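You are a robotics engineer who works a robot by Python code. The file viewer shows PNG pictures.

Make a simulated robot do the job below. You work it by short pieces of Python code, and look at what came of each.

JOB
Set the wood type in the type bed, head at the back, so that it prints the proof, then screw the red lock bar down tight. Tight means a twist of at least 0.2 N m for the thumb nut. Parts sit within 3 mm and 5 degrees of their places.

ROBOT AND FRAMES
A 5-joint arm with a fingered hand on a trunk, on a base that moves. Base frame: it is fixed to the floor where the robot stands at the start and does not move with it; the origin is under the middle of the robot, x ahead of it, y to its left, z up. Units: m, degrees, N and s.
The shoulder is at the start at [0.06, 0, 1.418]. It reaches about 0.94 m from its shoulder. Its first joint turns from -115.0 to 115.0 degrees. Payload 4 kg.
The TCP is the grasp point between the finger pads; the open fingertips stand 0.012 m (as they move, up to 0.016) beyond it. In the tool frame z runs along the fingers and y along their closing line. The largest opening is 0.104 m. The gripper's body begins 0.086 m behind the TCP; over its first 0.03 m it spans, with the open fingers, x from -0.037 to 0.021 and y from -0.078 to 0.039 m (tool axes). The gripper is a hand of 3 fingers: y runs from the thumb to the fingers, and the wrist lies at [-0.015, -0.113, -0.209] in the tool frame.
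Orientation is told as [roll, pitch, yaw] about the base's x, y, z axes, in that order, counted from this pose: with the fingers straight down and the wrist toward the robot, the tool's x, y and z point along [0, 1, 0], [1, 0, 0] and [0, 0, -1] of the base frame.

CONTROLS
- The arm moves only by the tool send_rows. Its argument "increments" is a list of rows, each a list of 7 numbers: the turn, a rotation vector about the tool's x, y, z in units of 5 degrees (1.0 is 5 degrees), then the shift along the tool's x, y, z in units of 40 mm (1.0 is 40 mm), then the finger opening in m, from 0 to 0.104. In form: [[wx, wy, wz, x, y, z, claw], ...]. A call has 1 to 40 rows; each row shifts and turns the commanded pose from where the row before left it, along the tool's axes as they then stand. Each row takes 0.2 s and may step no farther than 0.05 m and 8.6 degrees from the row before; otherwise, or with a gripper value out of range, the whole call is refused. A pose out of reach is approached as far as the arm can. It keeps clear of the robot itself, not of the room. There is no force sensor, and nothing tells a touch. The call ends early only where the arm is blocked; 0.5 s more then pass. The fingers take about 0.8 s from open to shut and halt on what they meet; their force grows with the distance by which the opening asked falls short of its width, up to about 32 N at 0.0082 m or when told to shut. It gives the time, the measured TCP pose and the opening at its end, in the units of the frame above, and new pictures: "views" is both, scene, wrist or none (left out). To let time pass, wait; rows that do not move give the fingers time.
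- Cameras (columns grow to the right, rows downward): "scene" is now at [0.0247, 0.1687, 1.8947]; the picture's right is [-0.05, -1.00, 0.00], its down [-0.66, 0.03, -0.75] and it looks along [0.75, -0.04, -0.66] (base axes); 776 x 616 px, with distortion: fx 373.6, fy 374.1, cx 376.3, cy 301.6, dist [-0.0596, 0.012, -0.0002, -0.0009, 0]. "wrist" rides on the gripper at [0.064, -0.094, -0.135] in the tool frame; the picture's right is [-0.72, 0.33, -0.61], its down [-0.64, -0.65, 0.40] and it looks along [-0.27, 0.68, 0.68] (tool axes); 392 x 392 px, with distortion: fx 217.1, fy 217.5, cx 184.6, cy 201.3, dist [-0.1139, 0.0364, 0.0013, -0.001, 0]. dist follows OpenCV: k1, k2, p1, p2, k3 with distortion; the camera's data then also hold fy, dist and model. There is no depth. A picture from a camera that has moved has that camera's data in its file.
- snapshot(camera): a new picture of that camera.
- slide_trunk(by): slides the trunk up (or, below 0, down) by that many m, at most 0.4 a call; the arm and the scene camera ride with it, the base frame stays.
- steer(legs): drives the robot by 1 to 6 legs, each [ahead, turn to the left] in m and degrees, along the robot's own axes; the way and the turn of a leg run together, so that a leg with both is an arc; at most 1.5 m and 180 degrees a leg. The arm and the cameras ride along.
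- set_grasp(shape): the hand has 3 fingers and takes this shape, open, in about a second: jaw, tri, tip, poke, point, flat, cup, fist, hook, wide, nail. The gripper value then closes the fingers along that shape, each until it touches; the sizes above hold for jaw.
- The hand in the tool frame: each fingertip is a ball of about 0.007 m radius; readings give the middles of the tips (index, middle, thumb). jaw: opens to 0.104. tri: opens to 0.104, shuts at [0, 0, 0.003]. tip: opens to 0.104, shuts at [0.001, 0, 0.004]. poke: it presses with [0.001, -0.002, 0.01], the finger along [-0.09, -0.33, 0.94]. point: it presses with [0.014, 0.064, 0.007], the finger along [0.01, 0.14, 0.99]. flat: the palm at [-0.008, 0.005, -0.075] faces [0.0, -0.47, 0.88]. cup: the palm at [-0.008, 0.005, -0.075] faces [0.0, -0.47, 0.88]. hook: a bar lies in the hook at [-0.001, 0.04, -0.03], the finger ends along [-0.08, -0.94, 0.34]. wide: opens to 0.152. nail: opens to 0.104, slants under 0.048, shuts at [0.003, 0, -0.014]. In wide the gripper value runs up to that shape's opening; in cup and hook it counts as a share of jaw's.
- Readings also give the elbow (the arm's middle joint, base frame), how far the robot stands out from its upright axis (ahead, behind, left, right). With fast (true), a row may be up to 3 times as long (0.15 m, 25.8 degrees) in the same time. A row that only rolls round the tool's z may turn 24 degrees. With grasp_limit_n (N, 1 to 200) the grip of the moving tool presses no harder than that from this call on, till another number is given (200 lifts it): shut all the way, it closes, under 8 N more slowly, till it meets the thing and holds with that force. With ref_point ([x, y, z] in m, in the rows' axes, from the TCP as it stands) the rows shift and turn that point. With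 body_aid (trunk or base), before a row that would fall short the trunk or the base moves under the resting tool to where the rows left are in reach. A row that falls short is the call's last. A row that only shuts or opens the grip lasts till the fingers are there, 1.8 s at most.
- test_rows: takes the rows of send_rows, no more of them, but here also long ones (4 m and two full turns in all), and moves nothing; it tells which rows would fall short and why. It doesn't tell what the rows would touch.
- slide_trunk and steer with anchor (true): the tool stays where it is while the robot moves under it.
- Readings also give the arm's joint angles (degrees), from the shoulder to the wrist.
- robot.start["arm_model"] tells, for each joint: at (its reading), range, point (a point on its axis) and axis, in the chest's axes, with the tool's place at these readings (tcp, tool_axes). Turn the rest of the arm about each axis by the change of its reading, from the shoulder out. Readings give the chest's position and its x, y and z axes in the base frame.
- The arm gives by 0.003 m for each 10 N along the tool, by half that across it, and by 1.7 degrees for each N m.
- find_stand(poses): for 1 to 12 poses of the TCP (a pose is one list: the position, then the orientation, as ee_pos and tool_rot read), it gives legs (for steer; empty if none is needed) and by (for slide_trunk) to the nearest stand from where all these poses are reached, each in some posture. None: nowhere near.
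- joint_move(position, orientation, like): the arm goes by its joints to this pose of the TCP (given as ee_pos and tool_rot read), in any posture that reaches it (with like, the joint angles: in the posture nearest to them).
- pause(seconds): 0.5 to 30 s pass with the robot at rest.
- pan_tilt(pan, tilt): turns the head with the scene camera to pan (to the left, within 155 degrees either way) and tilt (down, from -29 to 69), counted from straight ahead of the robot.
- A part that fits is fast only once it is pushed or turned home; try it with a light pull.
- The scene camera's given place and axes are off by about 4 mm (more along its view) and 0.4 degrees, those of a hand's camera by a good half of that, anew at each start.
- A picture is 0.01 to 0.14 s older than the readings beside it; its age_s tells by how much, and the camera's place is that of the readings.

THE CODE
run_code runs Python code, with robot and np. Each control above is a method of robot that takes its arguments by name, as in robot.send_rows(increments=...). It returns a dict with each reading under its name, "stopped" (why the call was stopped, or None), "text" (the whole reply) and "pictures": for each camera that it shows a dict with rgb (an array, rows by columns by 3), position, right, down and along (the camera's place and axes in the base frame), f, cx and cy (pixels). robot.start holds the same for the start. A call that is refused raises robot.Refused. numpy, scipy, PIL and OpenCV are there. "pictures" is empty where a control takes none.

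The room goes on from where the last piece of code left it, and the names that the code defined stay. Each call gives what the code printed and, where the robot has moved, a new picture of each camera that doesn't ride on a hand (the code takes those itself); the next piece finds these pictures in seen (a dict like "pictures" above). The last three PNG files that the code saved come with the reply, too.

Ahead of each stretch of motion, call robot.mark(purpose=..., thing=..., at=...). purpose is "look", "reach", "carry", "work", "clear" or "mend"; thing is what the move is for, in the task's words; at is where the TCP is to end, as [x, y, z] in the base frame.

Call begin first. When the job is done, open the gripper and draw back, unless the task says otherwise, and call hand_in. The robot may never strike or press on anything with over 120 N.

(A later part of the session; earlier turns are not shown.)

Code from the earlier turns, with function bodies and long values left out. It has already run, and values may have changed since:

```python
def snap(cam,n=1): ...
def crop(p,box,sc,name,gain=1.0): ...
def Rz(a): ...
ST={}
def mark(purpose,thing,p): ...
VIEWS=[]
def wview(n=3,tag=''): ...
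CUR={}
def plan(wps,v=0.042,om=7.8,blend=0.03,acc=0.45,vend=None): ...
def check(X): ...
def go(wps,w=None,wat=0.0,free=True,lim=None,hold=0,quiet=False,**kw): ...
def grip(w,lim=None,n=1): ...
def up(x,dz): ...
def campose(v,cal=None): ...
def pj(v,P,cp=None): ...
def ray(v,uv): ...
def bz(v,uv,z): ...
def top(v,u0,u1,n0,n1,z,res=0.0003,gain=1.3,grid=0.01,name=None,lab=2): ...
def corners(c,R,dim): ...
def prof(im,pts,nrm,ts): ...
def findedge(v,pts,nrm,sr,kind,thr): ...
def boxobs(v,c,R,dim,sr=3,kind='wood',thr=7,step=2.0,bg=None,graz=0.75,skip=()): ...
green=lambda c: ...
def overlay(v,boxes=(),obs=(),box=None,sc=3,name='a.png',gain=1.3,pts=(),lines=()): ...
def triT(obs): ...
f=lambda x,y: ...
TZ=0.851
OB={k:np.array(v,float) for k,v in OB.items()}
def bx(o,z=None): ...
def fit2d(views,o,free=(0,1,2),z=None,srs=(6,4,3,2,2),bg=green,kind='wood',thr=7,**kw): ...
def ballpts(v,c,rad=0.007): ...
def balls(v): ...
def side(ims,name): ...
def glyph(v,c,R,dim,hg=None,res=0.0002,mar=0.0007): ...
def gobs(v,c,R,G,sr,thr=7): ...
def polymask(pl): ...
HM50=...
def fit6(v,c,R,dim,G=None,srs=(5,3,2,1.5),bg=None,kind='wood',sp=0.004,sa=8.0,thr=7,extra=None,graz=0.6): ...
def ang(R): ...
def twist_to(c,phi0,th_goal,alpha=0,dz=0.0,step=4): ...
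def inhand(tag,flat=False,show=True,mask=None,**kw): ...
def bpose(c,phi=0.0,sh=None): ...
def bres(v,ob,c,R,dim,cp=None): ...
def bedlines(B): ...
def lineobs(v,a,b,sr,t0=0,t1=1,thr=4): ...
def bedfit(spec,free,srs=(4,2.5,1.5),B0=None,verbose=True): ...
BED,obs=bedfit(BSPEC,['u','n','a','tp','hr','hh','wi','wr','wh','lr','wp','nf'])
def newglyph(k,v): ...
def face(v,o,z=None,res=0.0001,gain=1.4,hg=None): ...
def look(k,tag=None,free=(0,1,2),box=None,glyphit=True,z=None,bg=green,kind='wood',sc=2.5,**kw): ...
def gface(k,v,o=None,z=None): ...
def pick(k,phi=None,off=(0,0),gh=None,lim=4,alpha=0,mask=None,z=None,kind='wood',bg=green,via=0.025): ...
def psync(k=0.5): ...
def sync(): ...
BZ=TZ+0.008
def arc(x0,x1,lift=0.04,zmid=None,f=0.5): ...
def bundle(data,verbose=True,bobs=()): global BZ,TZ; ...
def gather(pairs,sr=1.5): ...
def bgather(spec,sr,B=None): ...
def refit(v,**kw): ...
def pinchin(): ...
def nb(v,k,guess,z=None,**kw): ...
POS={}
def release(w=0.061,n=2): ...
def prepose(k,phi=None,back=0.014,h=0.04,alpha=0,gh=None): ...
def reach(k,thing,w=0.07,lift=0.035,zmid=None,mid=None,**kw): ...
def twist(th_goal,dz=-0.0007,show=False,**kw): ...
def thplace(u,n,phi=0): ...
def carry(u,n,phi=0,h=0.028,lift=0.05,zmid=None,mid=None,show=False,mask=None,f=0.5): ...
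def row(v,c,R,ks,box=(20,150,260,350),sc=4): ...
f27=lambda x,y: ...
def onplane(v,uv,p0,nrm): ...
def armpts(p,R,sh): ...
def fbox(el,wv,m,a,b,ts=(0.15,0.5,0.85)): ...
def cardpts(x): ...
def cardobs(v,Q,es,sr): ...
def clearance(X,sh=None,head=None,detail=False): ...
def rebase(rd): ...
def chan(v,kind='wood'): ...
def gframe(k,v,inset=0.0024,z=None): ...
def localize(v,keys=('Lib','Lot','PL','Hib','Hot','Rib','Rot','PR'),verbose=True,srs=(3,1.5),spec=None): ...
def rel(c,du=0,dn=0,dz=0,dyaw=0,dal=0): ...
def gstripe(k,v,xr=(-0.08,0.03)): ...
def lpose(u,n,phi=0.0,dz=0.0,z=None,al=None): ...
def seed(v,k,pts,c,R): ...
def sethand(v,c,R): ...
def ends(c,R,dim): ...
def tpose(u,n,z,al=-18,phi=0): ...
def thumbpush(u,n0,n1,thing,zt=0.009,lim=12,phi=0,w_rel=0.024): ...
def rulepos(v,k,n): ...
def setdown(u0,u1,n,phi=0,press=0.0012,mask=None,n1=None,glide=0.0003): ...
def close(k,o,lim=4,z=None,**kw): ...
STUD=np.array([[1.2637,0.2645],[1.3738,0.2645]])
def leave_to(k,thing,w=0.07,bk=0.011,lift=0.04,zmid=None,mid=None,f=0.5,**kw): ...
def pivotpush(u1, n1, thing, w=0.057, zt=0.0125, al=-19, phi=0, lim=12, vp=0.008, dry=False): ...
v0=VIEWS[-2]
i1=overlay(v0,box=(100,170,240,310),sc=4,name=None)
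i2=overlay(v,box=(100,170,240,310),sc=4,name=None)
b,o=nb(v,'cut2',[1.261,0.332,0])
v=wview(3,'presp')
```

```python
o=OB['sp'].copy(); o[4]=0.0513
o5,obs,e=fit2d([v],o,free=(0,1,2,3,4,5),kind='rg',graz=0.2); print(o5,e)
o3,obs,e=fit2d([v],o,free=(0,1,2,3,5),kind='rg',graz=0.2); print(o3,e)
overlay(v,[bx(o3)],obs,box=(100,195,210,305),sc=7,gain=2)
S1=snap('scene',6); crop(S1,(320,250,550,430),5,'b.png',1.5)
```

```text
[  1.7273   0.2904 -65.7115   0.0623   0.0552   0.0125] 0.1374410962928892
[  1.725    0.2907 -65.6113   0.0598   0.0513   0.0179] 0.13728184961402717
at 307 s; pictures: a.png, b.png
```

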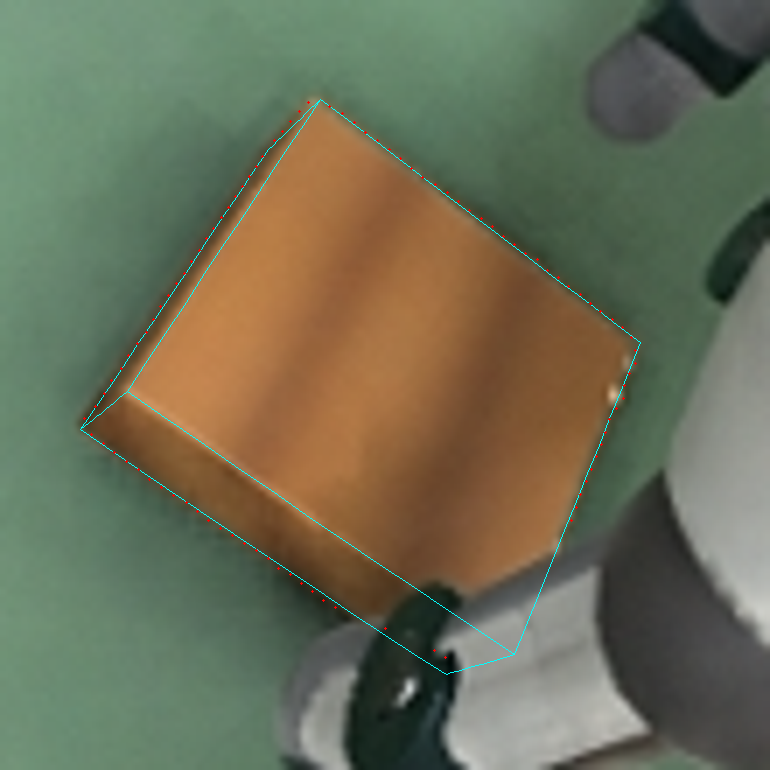

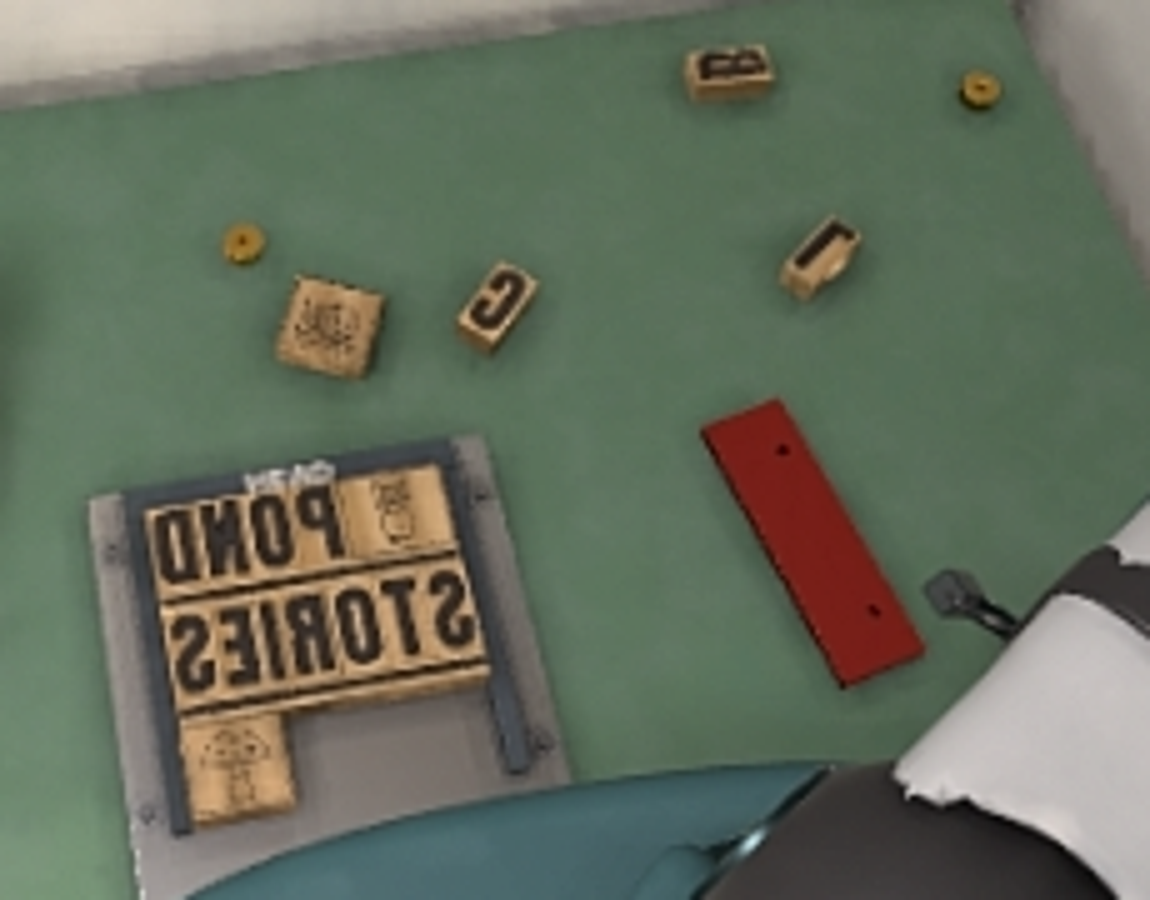

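```python
OB['sp']=o3.copy(); OB['sp'][3]=0.0595
v,c,R=pick('sp',gh=0.0125,lim=6,kind='rg')
mark('carry','spacer',[1.319,0.311,BZ+0.016])
v,c,R=twist(13,show=True,kind='rg')
print(bpose([1.321,0.311,BZ],0))
```

```text
theta 4.0
t 308.4 rows 4 err mm [ 0.6 -0.1 -0.3] deg [-0.3  0.1  0.3] w 0.0757  
grip t 310.1 w 0.0472 tips [0.0002, 0.0277, 0.0039] [0.0006, -0.0346, 0.0035] dp [ 0.9 -0.3  0.1]
sp at [1.7221 0.2905 0.8537] yaw,tilts [-65.7  -4.1  -0.6] rms 0.17 n [138, 0] sd [0.4 1.1 2.3 3.  0.6 0.4] pinch in block [ 1.8  2.6 11.4]
twist to -78.2 {'table': 0.009, 'wall': 0.499, 'card': 0.511, 'rwall': 0.15}
t 311.5 rows 5 err mm [ 0.3  1.6 -0. ] deg [-0.   0.2 -0.1] w 0.0472  
sp at [1.723  0.2936 0.8528] yaw,tilts [-77.6  -3.   -1. ] rms 0.18 n [136, 0] sd [0.1 1.2 3.  4.4 0.5 0.2] pinch in block [ 1.9  1.4 11.4]
(array([ 1.323 ,  0.3142,  0.8759, -3.986 , 15.5493]), array([-0.0764,  0.0829, -3.9205]))
at 311 s; pictures: scene, a.png
```

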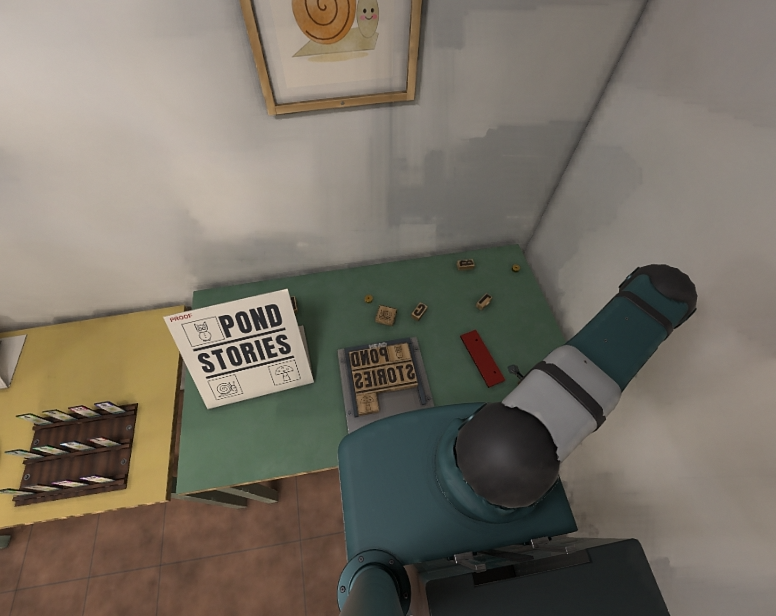

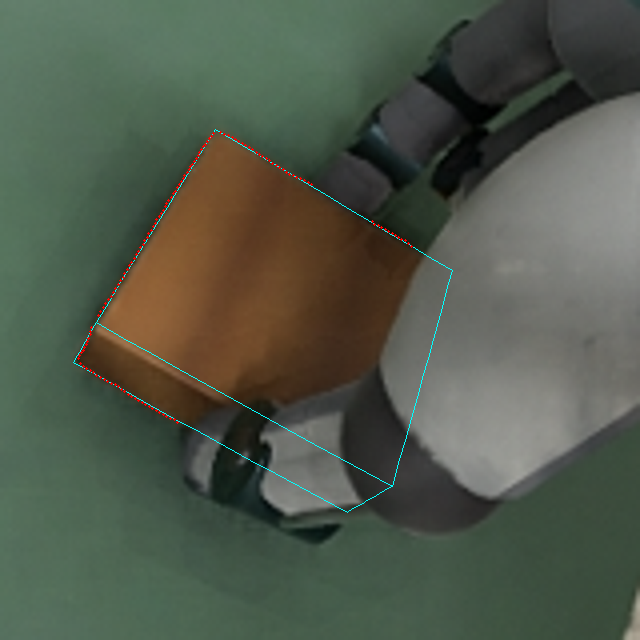

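```python
c,R,obs,e,sd=fit6(v,np.r_[c[:2],TZ],Rz(ang(R)[0]),OB['sp'][3:6],kind='rg',bg=green,sp=[0.004,0.004,0.001],sa=[0.3,0.5,5]); sethand(v,c,R); print(c,ang(R),e,pinchin()*1e3)
hov=lpose(1.322,0.310,0,dz=0.030); wps=arc(CUR['X'],hov,0.04,0.925,0.5); wps[1][:2]=[1.53,0.33]
X,_=plan(wps,blend=[0.025,0.1]); print(clearance(X[1:]),check(X)[1].any())
go(wps,blend=[0.025,0.1])
v,c,R=inhand('sphover',kind='chr',show=False,sa=[1,6,5])
localize(v,spec=[('Lot',0.1,1),('PL',),('PF',),('Let',),('Rib',0.8,1),('Ret',),('PR',0.85,1)])
c,R=refit(v,kind='chr',sa=[1,6,5]); ends(c,R,OB['sp'][3:6])
b,o=nb(v,'cut2',POS['cut2'])
overlay(v,[(c,R,OB['sp'][3:6]),b],lines=[bedlines(BED)[k] for k in('Lit','Lot','PL','Rib','Rit','PF','Let','Ret')]+[((*s,BZ),(*s,BZ+0.018)) for s in STUD],box=(0,120,300,392),sc=3.3)
```

```text
[1.7241 0.294  0.8511] [-77.5198  -0.0657  -0.5306] 0.1608257841621031 [ 2.0161  0.8647 12.9925]
{'table': 0.045, 'wall': 0.443, 'card': 0.212, 'rwall': 0.157} False
t 314.6 rows 14 err mm [-0.  -1.2  1.2] deg [ 0.2 -0.2  0.2] w 0.0472  
sp at [1.3217 0.3068 0.8975] yaw,tilts [-0.9  0.5 -1.1] rms 0.19 n [139, 0] sd [0.1 0.3 0.6 1.  0.5 0.2] pinch in block [2.3 3.  7.6]
view shift mm [ 0.7  2.2 -0.3] deg [ 0.06 -0.04  0.  ] [('Lot', 52, -0.14), ('PL', 53, 0.19), ('PF', 14, -0.04), ('Let', 6, -0.22), ('Ret', 4, 0.64), ('PR', 26, -0.05)]
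refit [1.3225 0.309  0.8974] [-0.9  0.5 -1.1] pinch [1.6 0.7 7.8]
ends bottom [1.2928 0.3095 0.8968] [1.3522 0.3086 0.898 ] rails 1.2323 1.4054 plate 0.861
  cut2 [1.2598 0.3335 0.8588] [-0.1 -0.2  0.2] rms 0.39 [225, 117]
at 315 s; pictures: scene, a.png
```

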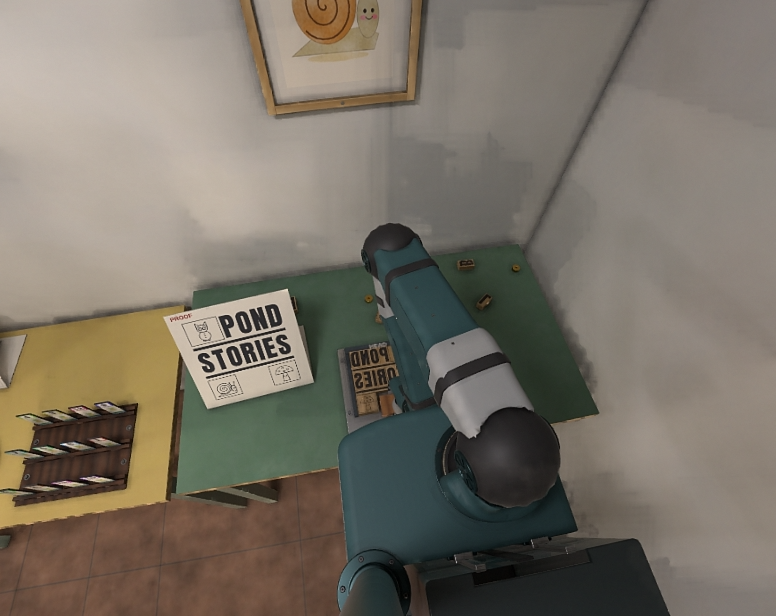

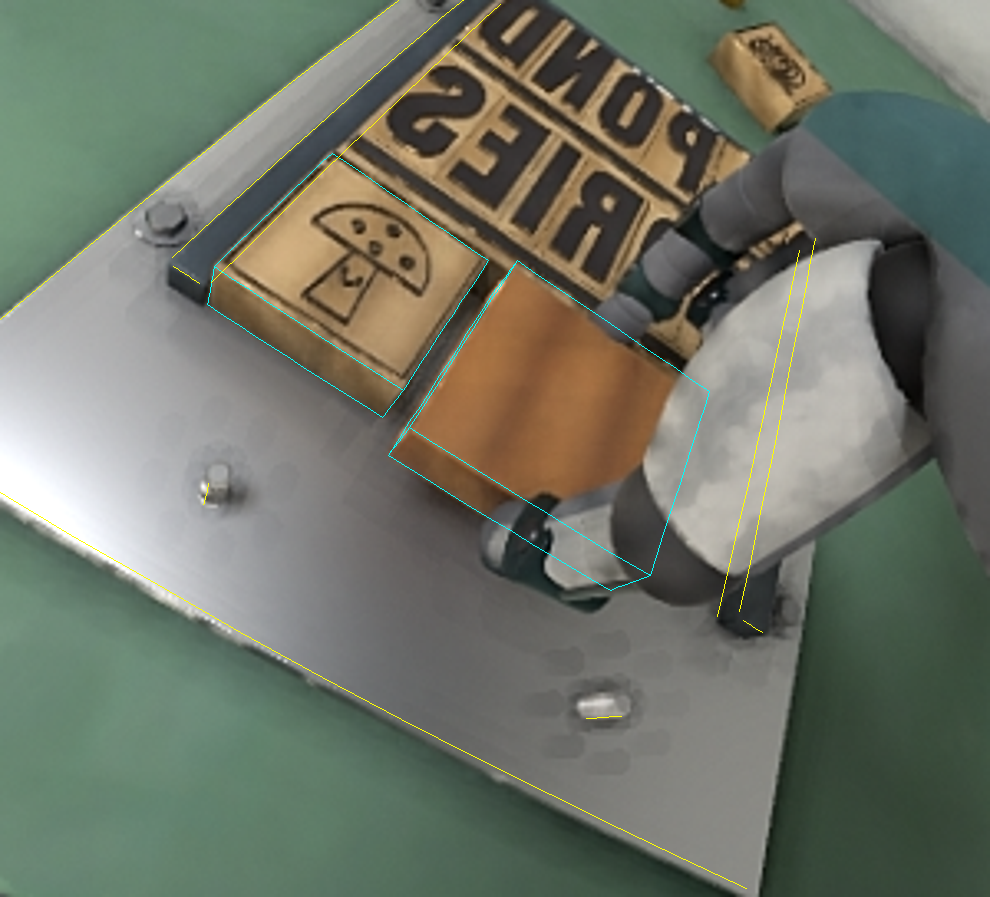

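```python
cl=np.array([1.3225,0.309,0.8925]); dz=-0.0305
a=rel(cl,du=0,dn=0.0005,dz=dz+0.008,dyaw=0.9); b=rel(cl,du=0,dn=0.0005,dz=dz-0.0003,dyaw=0.9); c_=rel(cl,du=-0.0058,dn=0.0005,dz=dz+0.0002,dyaw=0.9)
go([a,b,c_],v=[0.015,0.007,0.005],blend=[0.003,0.0005],free=False)
v=wview(3,'spset'); v['mask']=HM50
localize(v,spec=[('Lot',0.1,1),('PL',),('PF',),('Let',),('Rib',0.8,1),('Ret',),('PR',0.85,1)])
b,o=nb(v,'cut2',POS['cut2']); b2,o2=nb(v,'sp',[1.318,0.312,0])
overlay(v,[b,b2],o2,lines=[bedlines(BED)[k] for k in('Lit','Lot','PL','Rib','Rit','PF','Let','Ret')],box=(40,140,280,360),sc=4)
print([ST['p']+ST['R']@ST['tips'][i] for i in (0,2)])
```

```text
t 316.2 rows 6 err mm [-0.6  0.  -1.3] deg [-0.4  0.  -0. ] w 0.0471  
view shift mm [ 0.6  2.1 -0.2] deg [ 0.05 -0.05  0.01] [('Lot', 52, -0.16), ('PL', 53, 0.1), ('PF', 19, 0.7), ('Let', 7, 0.37), ('Rib', 10, 0.11), ('Ret', 5, -0.18), ('PR', 26, 0.03)]
  cut2 [1.2598 0.3339 0.8589] [ 0.4 -0.7  0.5] rms 0.46 [203, 116]
  sp [1.3185 0.3118 0.8597] [-1.3 -0.4 -0.4] rms 0.31 [136, 0]
[array([1.3174, 0.3407, 0.8716]), array([1.3194, 0.2791, 0.8733])]
at 316 s; pictures: scene, a.png
```

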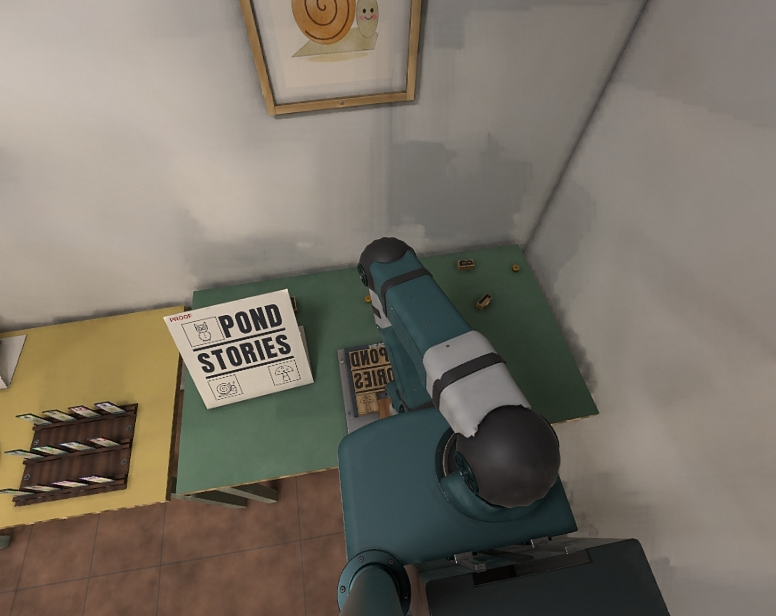

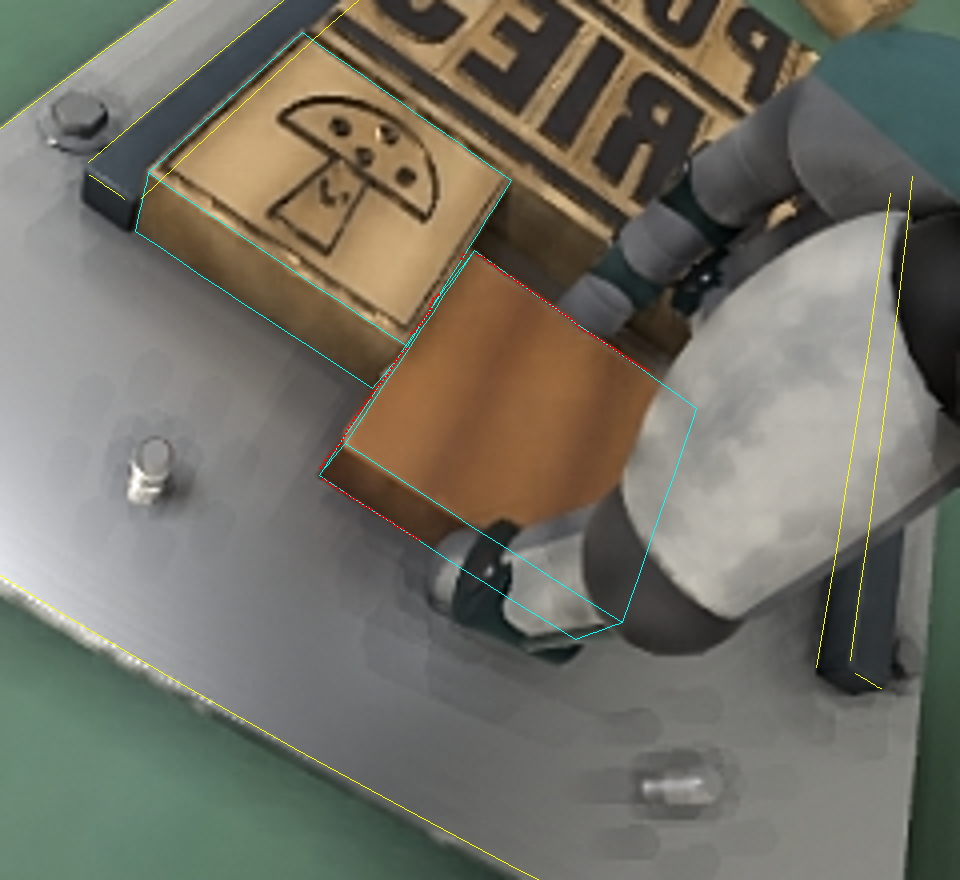

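```python
pivotpush(1.3195,0.3008,'spacer',w=0.056,zt=0.0125,al=-21)
v=wview(3,'sppush'); print(ST['p']+ST['R']@ST['tips'][2],ST['tips'][2])
localize(v,spec=[('Lot',0.1,1),('PL',),('PF',),('Let',),('Rib',0.8,1),('Ret',),('PR',0.85,1)])
b,o=nb(v,'cut2',POS['cut2']); b2,o2=nb(v,'sp',[1.318,0.332,0])
overlay(v,[b,b2],o2,lines=[bedlines(BED)[k] for k in('Lit','Lot','PL','Rib','Rit','PF','Let','Ret')],box=(20,140,290,392),sc=3.6)
```

```text
thumb from [1.3186 0.277  0.8746] {'table': 0.019, 'wall': 0.439, 'card': 0.201, 'rwall': 0.516} False 9
released 0.0553
t 319.7 rows 9 err mm [-2.1 -0.2 -1.7] deg [-0.3  0.1  0.2] w 0.0583  
[1.3174 0.2991 0.8712] [ 0.0002 -0.0374  0.0033]
view shift mm [0.8 1.8 0.8] deg [ 0.05 -0.05 -0.02] [('Lot', 45, -0.04), ('PL', 43, 0.1), ('Let', 8, -0.67), ('Rib', 20, 0.03), ('Ret', 6, 0.36), ('PR', 5, 0.01)]
  cut2 [1.2603 0.3333 0.8593] [-0.1 -0.7 -0.1] rms 0.38 [207, 117]
  sp [1.3188 0.3328 0.8597] [-0.5 -1.1  0. ] rms 0.26 [144, 0]
at 320 s; pictures: scene, a.png
```

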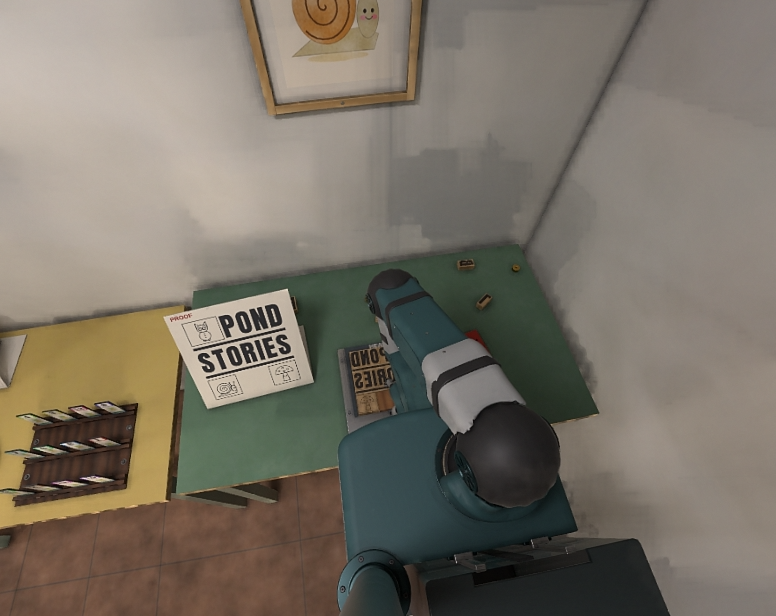

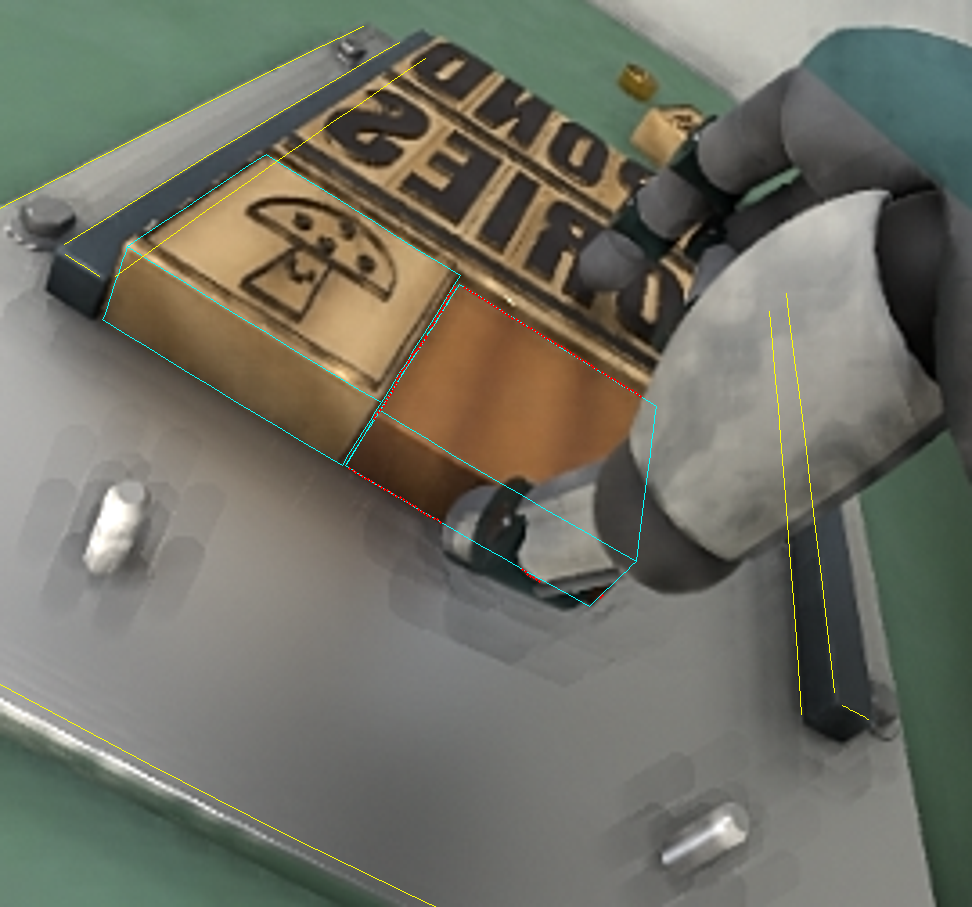

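```python
POS['sp']=np.array([1.3185,0.332,0]); OB['cut3'][3]=0.0555
leave_to('cut3','snail cut',bk=0.007,lift=0.04,w=0.07,zmid=0.925)
v,o2=look('cut3',kind='rg',sc=2.5)
o3,obs,e=fit2d([v],o2,free=(0,1,2,3),kind='rg',graz=0.4); print(o3,e)
o5,obs,e=fit2d([v],o2,free=(0,1,2,3,4,5),kind='rg',graz=0.4); print(o5,e)
face(v,o3).save('b.png')
```

```text
theta 19.9 {'table': 0.051, 'wall': 0.182, 'card': 0.18, 'rwall': 0.509} 11 False
t 322.4 rows 11 err mm [-1.2  0.1 -1.8] deg [-0.2 -0.2  0.1] w 0.0712  
cut3 was [  1.362    0.5963 -24.2249] now [  1.3621   0.5968 -25.5283   0.0555   0.0513   0.0202] n 67 rms 0.33
[  1.3621   0.5968 -25.5162   0.0555   0.0513   0.0202] 0.3340281305464552
[  1.3616   0.5965 -25.7906   0.0548   0.0509   0.0215] 0.2434566923610361
at 322 s; pictures: scene, a.png, b.png
```

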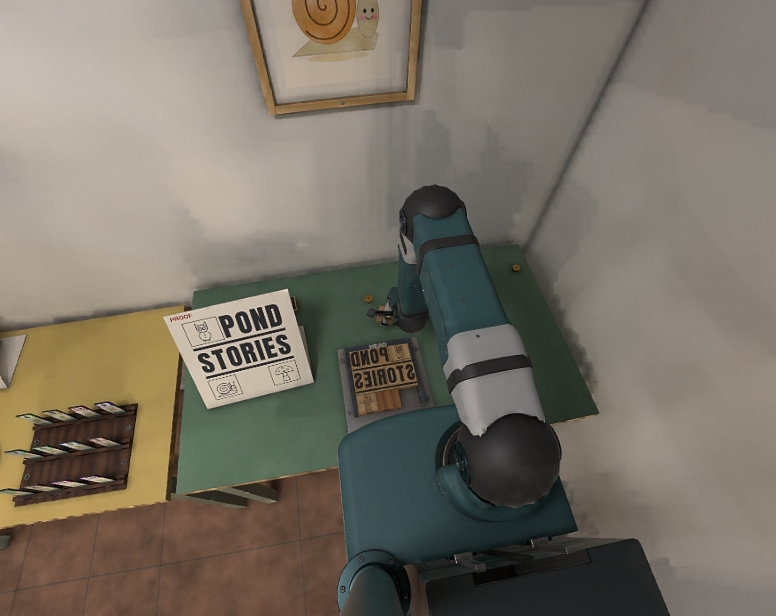

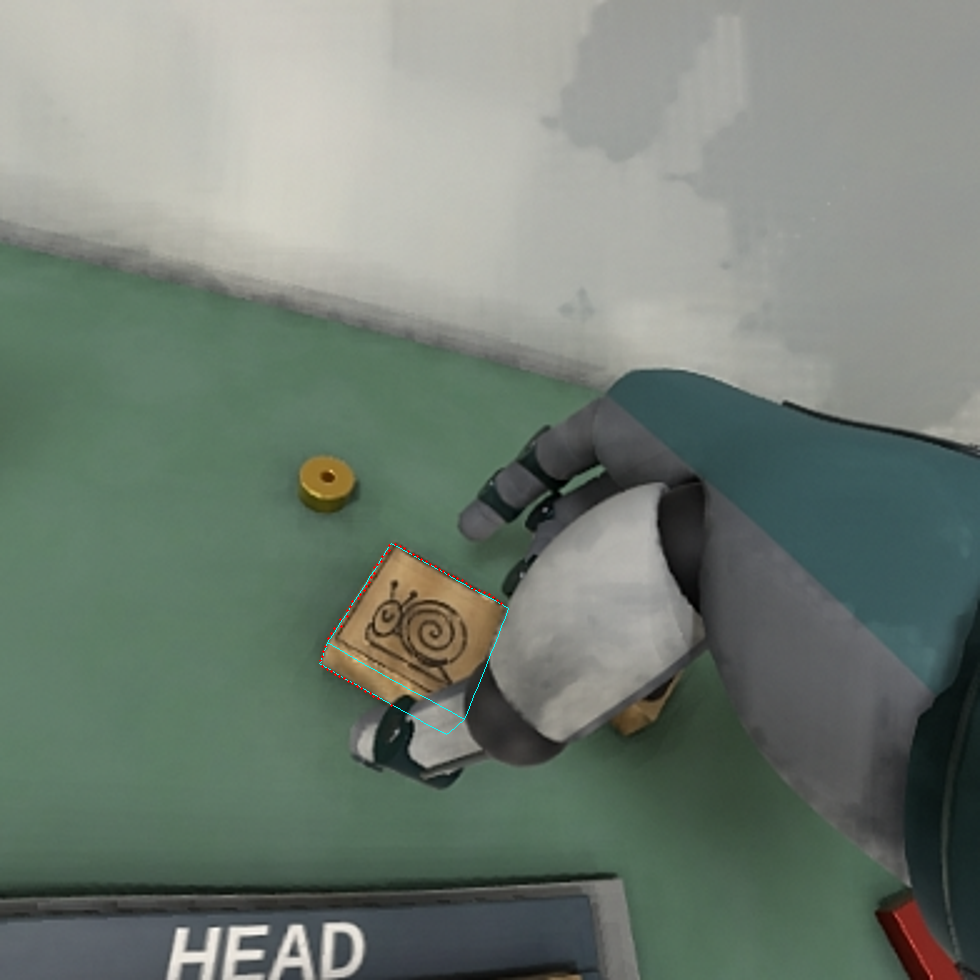

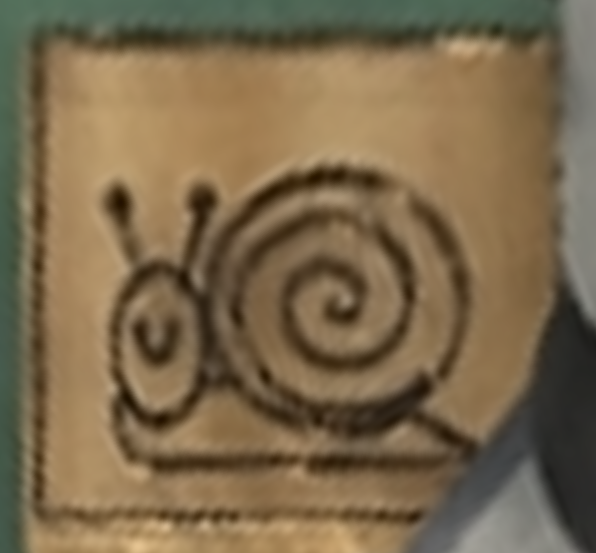

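```python
OB['cut3']=o3.copy(); OB['cut3'][3]=0.0557; OB['cut3'][:2]+=0.0002*np.array([np.cos(np.radians(-25)),np.sin(np.radians(-25))]); gframe('cut3',v)
v,c,R=pick('cut3',phi=-24.5,lim=6,kind='rg')
mark('carry','snail cut',[1.377,0.311,BZ+0.018])
v,c,R=twist(-4,show=True,kind='rg',sa=[1,3,5])
print(bpose([1.379,0.311,BZ],0))
```

```text
frame [np.float64(22.9), np.float64(-23.1), np.float64(24.9), np.float64(-25.4)]
theta 20.2
t 323.8 rows 5 err mm [-1.3  1.   0.1] deg [-0.3 -0.1  0.2] w 0.0712  
grip t 325.5 w 0.0468 tips [0.0001, 0.0279, 0.0036] [-0.0005, -0.0345, 0.003] dp [-1.3  1.  -0.2]
cut3 at [1.3621 0.5951 0.8539] yaw,tilts [-26.5   0.4  -1.8] rms 0.31 n [121, 66] sd [0.1 0.2 0.3 0.3 0.5 0.2] pinch in block [-1.8  1.9 12.9]
twist to 7.9 {'table': 0.011, 'wall': 0.159, 'card': 0.169, 'rwall': 0.505}
t 327.6 rows 9 err mm [-0.6  0.1 -0.8] deg [0.1 0.  0.1] w 0.0461  
cut3 at [1.3634 0.596  0.8516] yaw,tilts [7.  0.9 0.2] rms 0.15 n [126, 64] sd [0.1 0.2 0.4 0.3 0.2 0.2] pinch in block [-1.7  1.2 13.8]
(array([ 1.3785,  0.3143,  0.8782,  0.7527, -0.4957]), array([ 0.064 , -0.0115,  3.9344]))
at 328 s; pictures: scene, a.png
```

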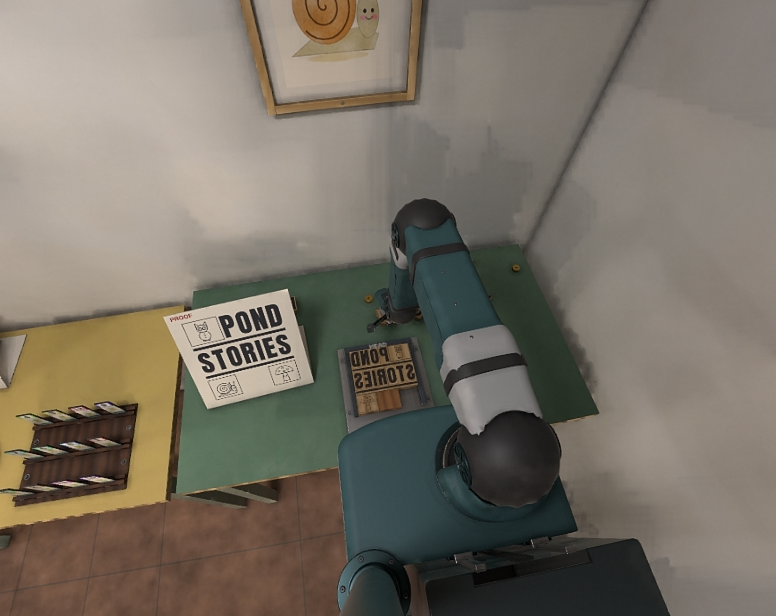

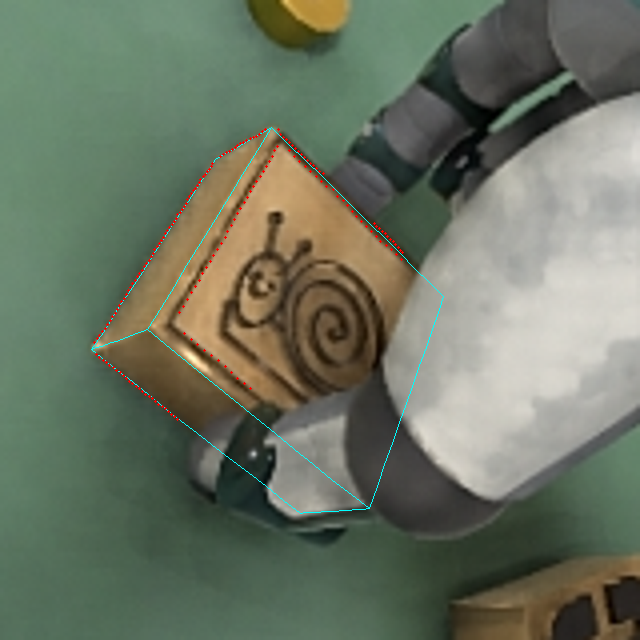

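```python
v,c,R=carry(1.379,0.310,h=0.030,lift=0.04,zmid=0.925,show=False)
SP3=[('Lot',0.1,1),('PL',),('PF',),('Let',),('Rib',0.95,1),('Ret',),('PR',0.85,1)]
localize(v,spec=SP3)
c,R=refit(v,kind='chr'); ends(c,R,OB['cut3'][3:6])
b,o=nb(v,'cut2',POS['cut2']); b2,o2=nb(v,'sp',POS['sp'])
overlay(v,[(c,R,OB['cut3'][3:6]),b,b2],lines=[bedlines(BED)[k] for k in('Lit','Lot','PL','Rib','Rit','PF','PR','Let','Ret')]+[((*s,BZ),(*s,BZ+0.018)) for s in STUD],box=(0,60,300,392),sc=3)
```

```text
{'table': 0.047, 'wall': 0.166, 'card': 0.174, 'rwall': 0.506}
t 330.0 rows 10 err mm [-1.6 -1.1  1.9] deg [-0.1 -0.1  0.1] w 0.0462  
cut3 at [1.3774 0.3097 0.8908] yaw,tilts [-0.4 -0.1 -1.4] rms 0.10 n [140, 66] sd [0.1 0.2 0.3 0.3 0.2 0.2] pinch in block [-1.3  0.3 16. ]
view shift mm [ 0.1  1.7 -0.3] deg [ 0.05 -0.01  0.01] [('Lot', 52, -0.04), ('PL', 40, 0.08), ('PF', 4, 0.5), ('PR', 26, -0.01)]
refit [1.3775 0.3115 0.8906] [-0.4 -0.  -1.4] pinch [-1.4 -1.5 16.2]
ends bottom [1.3497 0.3117 0.8899] [1.4054 0.3113 0.8913] rails 1.2323 1.4054 plate 0.861
  cut2 [1.26   0.3333 0.8588] [ 0.1 -0.4 -0.1] rms 0.37 [196, 116]
  sp [1.3182 0.333  0.8595] [-0.  -1.  -0.1] rms 0.17 [223, 0]
at 330 s; pictures: scene, a.png
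```

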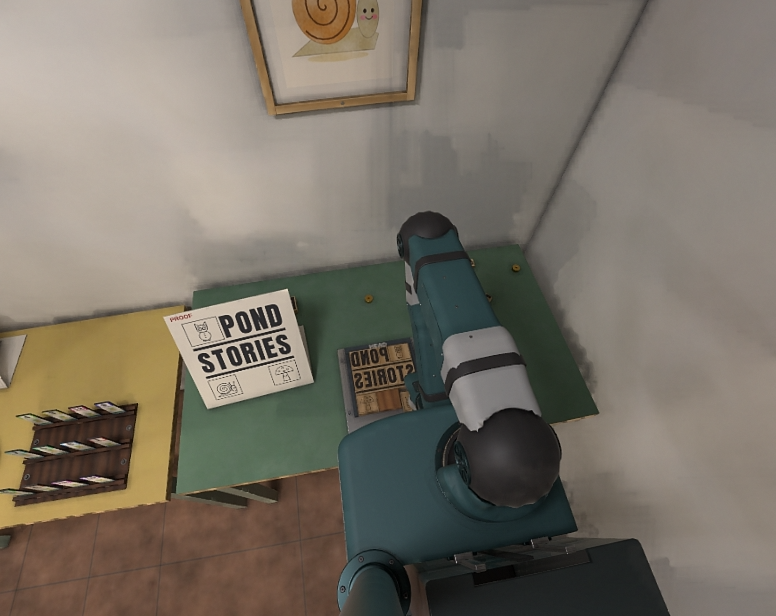

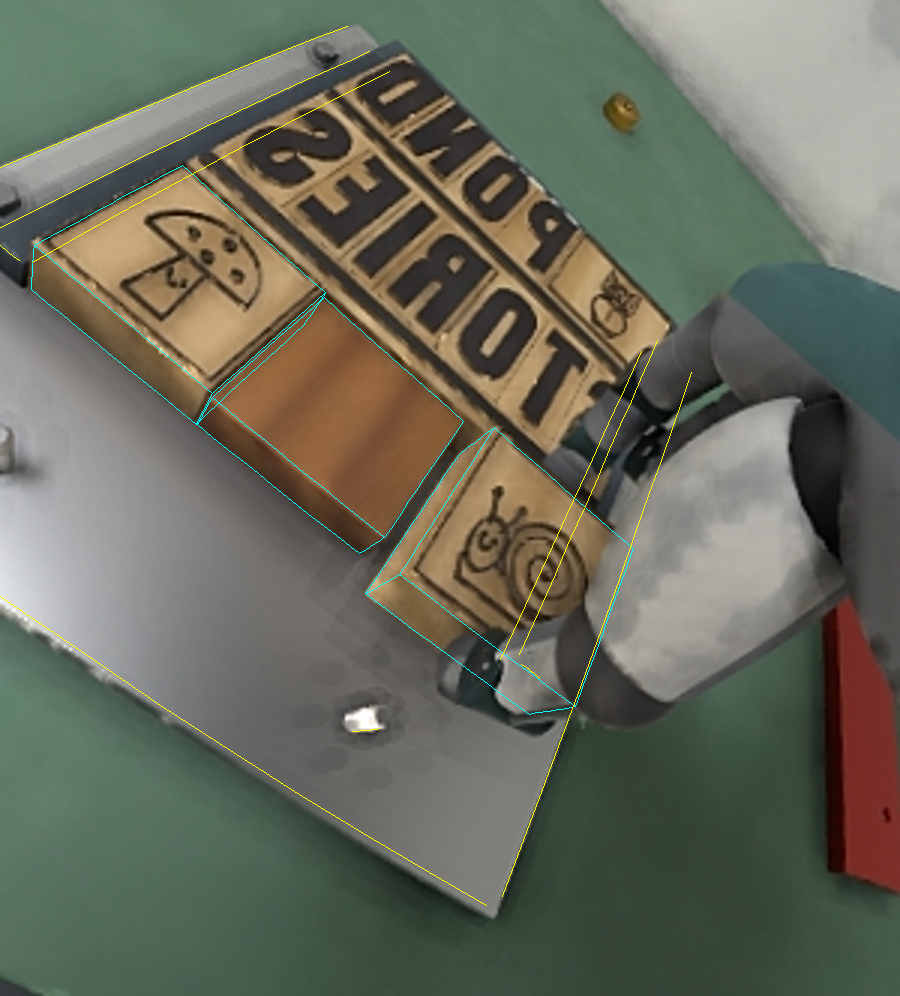

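```python
cl=c-v['d'][:3]
a=rel(cl,du=0.001,dn=0.0003,dz=-0.0150,dyaw=0.4); b=rel(cl,du=-0.0025,dn=0.0003,dz=-0.0155,dyaw=0.4)
go([a,b],v=[0.008,0.004],blend=[0.0005],free=False)
v,c,R=inhand('cut3in',kind='chr',show=False)
localize(v,spec=SP3)
c,R=refit(v,kind='chr'); ends(c,R,OB['cut3'][3:6])
b,o=nb(v,'cut2',POS['cut2']); b2,o2=nb(v,'sp',POS['sp'])
overlay(v,[(c,R,OB['cut3'][3:6]),b,b2],lines=[bedlines(BED)[k] for k in('Lit','Lot','PL','PF','PR','Let','Ret')]+[((*s,BZ),(*s,BZ+0.018)) for s in STUD],box=(40,130,260,350),sc=4.5)
```

```text
t 331.4 rows 5 err mm [ 1.1  1.6 -0.2] deg [ 0.1 -0.  -0.2] w 0.0462  
cut3 at [1.3779 0.3122 0.874 ] yaw,tilts [-0.5 -0.1 -3.1] rms 0.17 n [104, 65] sd [0.1 0.2 0.3 0.3 0.3 0.2] pinch in block [-1.9  0.2 16.2]
view shift mm [-0.9  1.9  0.1] deg [0.05 0.03 0.01] [('Lot', 53, -0.09), ('PL', 40, 0.07), ('PF', 15, 0.15), ('PR', 29, -0.01)]
refit [1.3769 0.3143 0.8741] [-0.5 -0.  -3.1] pinch [-0.9 -1.8 16. ]
ends bottom [1.3491 0.3145 0.8726] [1.4047 0.3141 0.8756] rails 1.2323 1.4054 plate 0.861
  cut2 [1.26   0.3343 0.8588] [ 0.3 -0.5  0.3] rms 0.35 [209, 117]
  sp [1.318  0.3344 0.8587] [-0.2 -1.1  0. ] rms 0.25 [215, 0]
at 331 s; pictures: scene, a.png
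```

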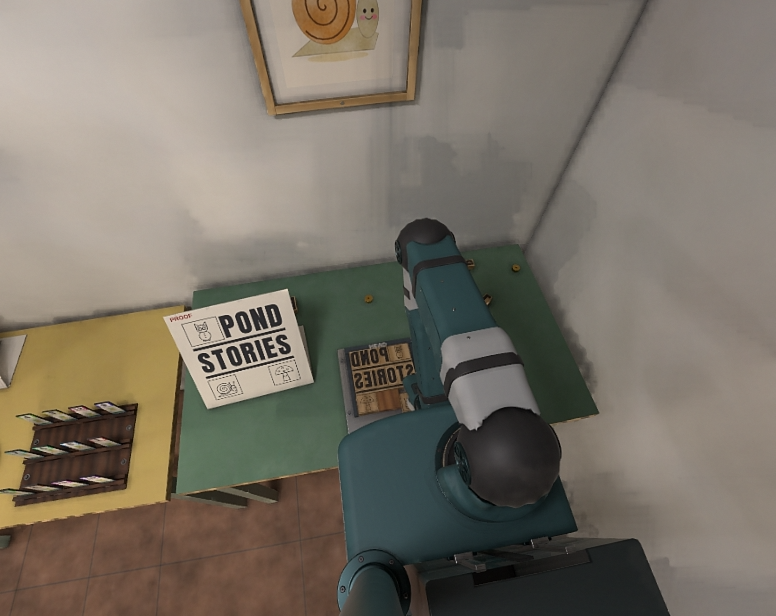

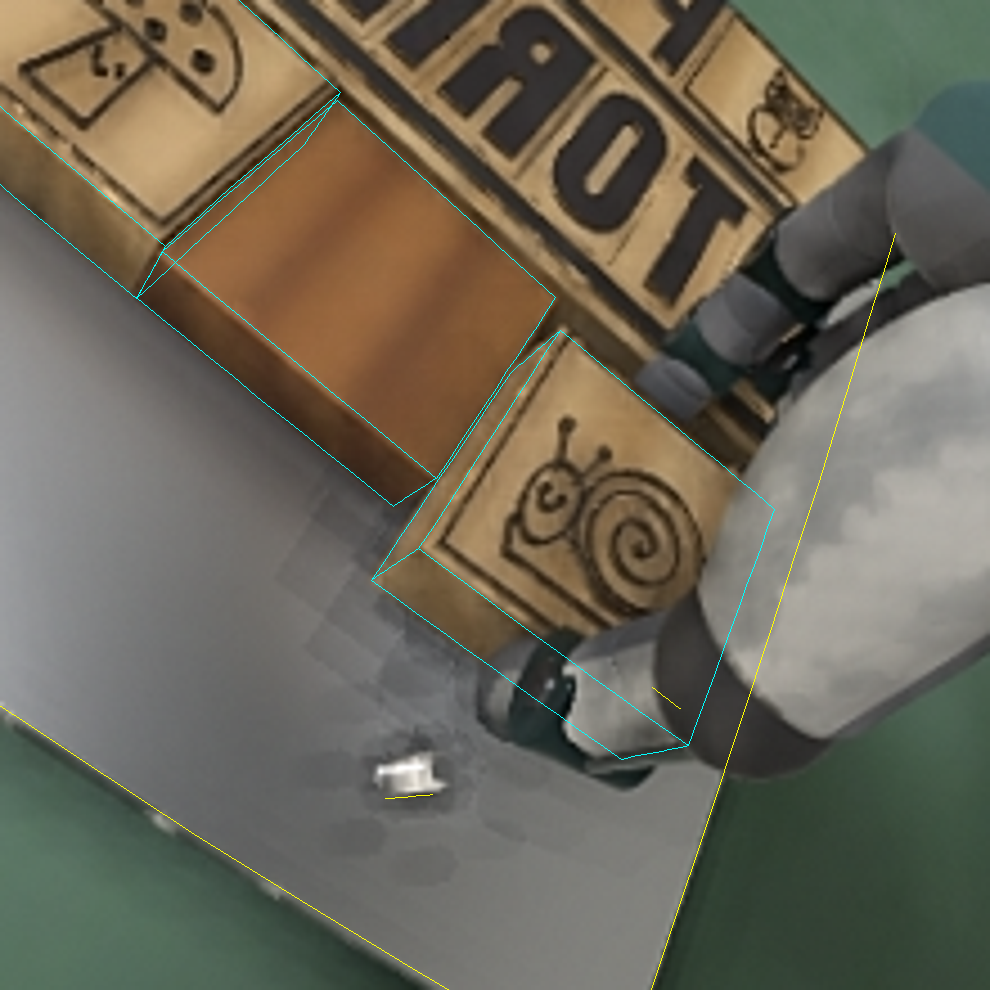

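```python
cl=c-v['d'][:3]
go([rel(cl,du=0,dn=-0.0003,dz=-0.0142,dyaw=0.2)],v=0.005,free=False)
v,c,R=inhand('cut3set',kind='chr',show=False,sa=[1,4,4])
localize(v,spec=SP3)
c,R=refit(v,kind='chr'); ends(c,R,OB['cut3'][3:6])
b,o=nb(v,'cut2',POS['cut2']); b2,o2=nb(v,'sp',POS['sp'])
overlay(v,[(c,R,OB['cut3'][3:6]),b,b2],lines=[bedlines(BED)[k] for k in('Lit','Lot','PL','PF','PR','Let','Ret')]+[((*s,BZ),(*s,BZ+0.018)) for s in STUD],box=(40,130,260,350),sc=4.5)
print([ST['p']+ST['R']@ST['tips'][i] for i in (0,2)])
```

```text
t 332.8 rows 6 err mm [-0.3  0.1  0.3] deg [ 0.1  0.2 -0.4] w 0.0461  
cut3 at [1.3766 0.3108 0.8599] yaw,tilts [-0.1  0.  -0.2] rms 0.14 n [89, 63] sd [0.1 0.2 0.3 0.3 0.3 0.3] pinch in block [-2.9 -0.  16.4]
view shift mm [ 0.1  2.3 -0.1] deg [ 0.06 -0.01 -0.  ] [('Lot', 54, -0.04), ('PL', 41, 0.07), ('PF', 4, 0.75), ('Let', 6, 0.03), ('PR', 30, -0.01)]
refit [1.3767 0.3132 0.86  ] [-0.1  0.1 -0.2] pinch [-3.  -2.4 16.4]
ends bottom [1.3489 0.3132 0.8599] [1.4046 0.3131 0.8601] rails 1.2323 1.4054 plate 0.861
  cut2 [1.2598 0.3334 0.859 ] [ 0.2 -0.7  0.5] rms 0.37 [225, 117]
  sp [1.318  0.3335 0.859 ] [-0.1 -1.1  0.1] rms 0.25 [208, 0]
[array([1.3743, 0.3402, 0.875 ]), array([1.3759, 0.2789, 0.8773])]
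at 333 s; pictures: scene, a.png
```

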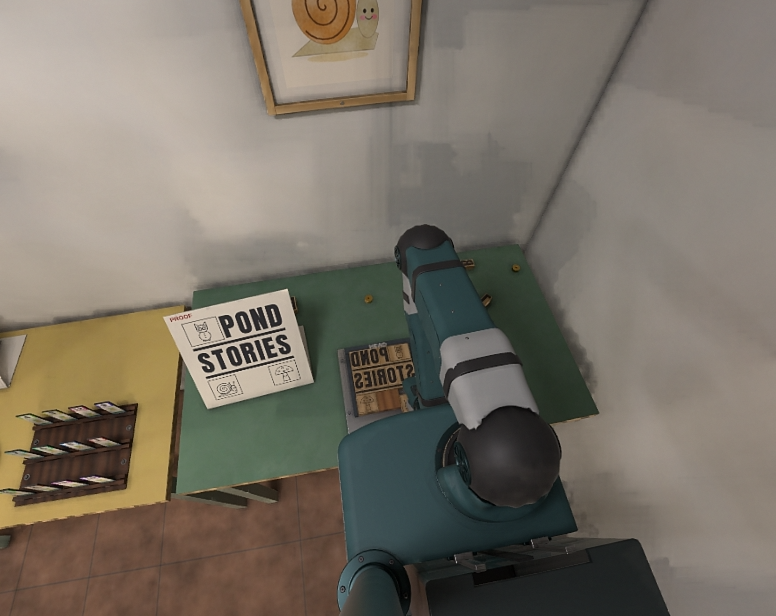

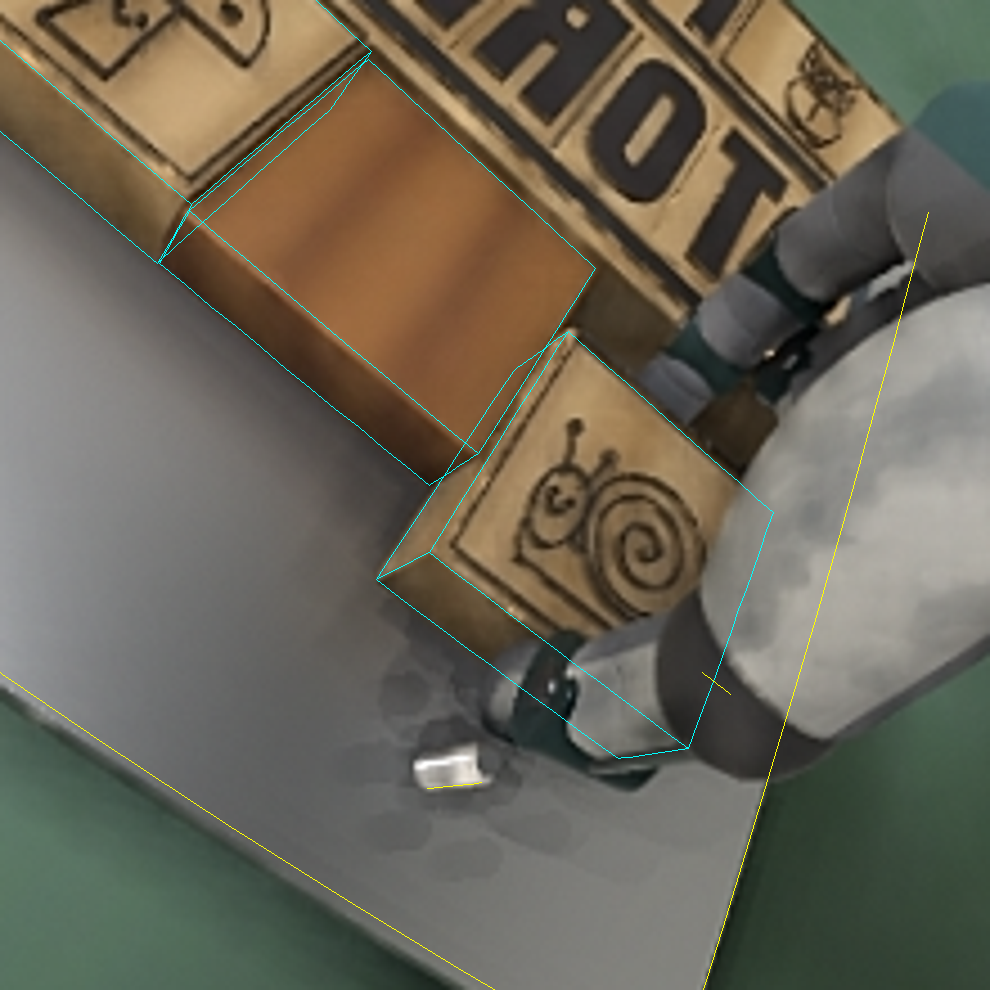

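```python
pivotpush(1.3765,0.3010,'snail cut',w=0.056,zt=0.0125,al=-20)
v=wview(3,'cut3push'); print(ST['p']+ST['R']@ST['tips'][2],ST['tips'][2])
localize(v,spec=SP3)
b,o=nb(v,'cut2',POS['cut2']); b2,o2=nb(v,'sp',POS['sp']); b3,o3_=nb(v,'cut3',[1.3767,0.333,0])
overlay(v,[],lines=[bedlines(BED)[k] for k in('PL','PF','PR','Let','Ret')]+[((*s,BZ),(*s,BZ+0.018)) for s in STUD],box=(0,90,300,392),sc=3.3)
```

```text
thumb from [1.3751 0.2769 0.8769] {'table': 0.021, 'wall': 0.438, 'card': 0.253, 'rwall': 0.505} False 9
released 0.0567
t 337.4 rows 9 err mm [ 0.4 -4.9  2.2] deg [0.2 0.1 0.2] w 0.0528  
[1.3777 0.292  0.8735] [-0.0008 -0.0404  0.0036]
view shift mm [-0.7  0.3  1.6] deg [0.07 0.   0.05] [('Lot', 39, -0.14), ('PL', 33, 0.09), ('Ret', 5, 0.07), ('PR', 24, 0.11)]
  cut2 [1.2612 0.3416 0.861 ] [ 3.4 -0.  -1.2] rms 0.41 [93, 79]
  sp [1.3185 0.3253 0.859 ] [ 1.3 -0.9  0.1] rms 0.15 [210, 0]
  cut3 [1.3777 0.3259 0.8593] [-0.1 -0.2  0.1] rms 0.30 [92, 89]
at 337 s; pictures: scene, a.png
```

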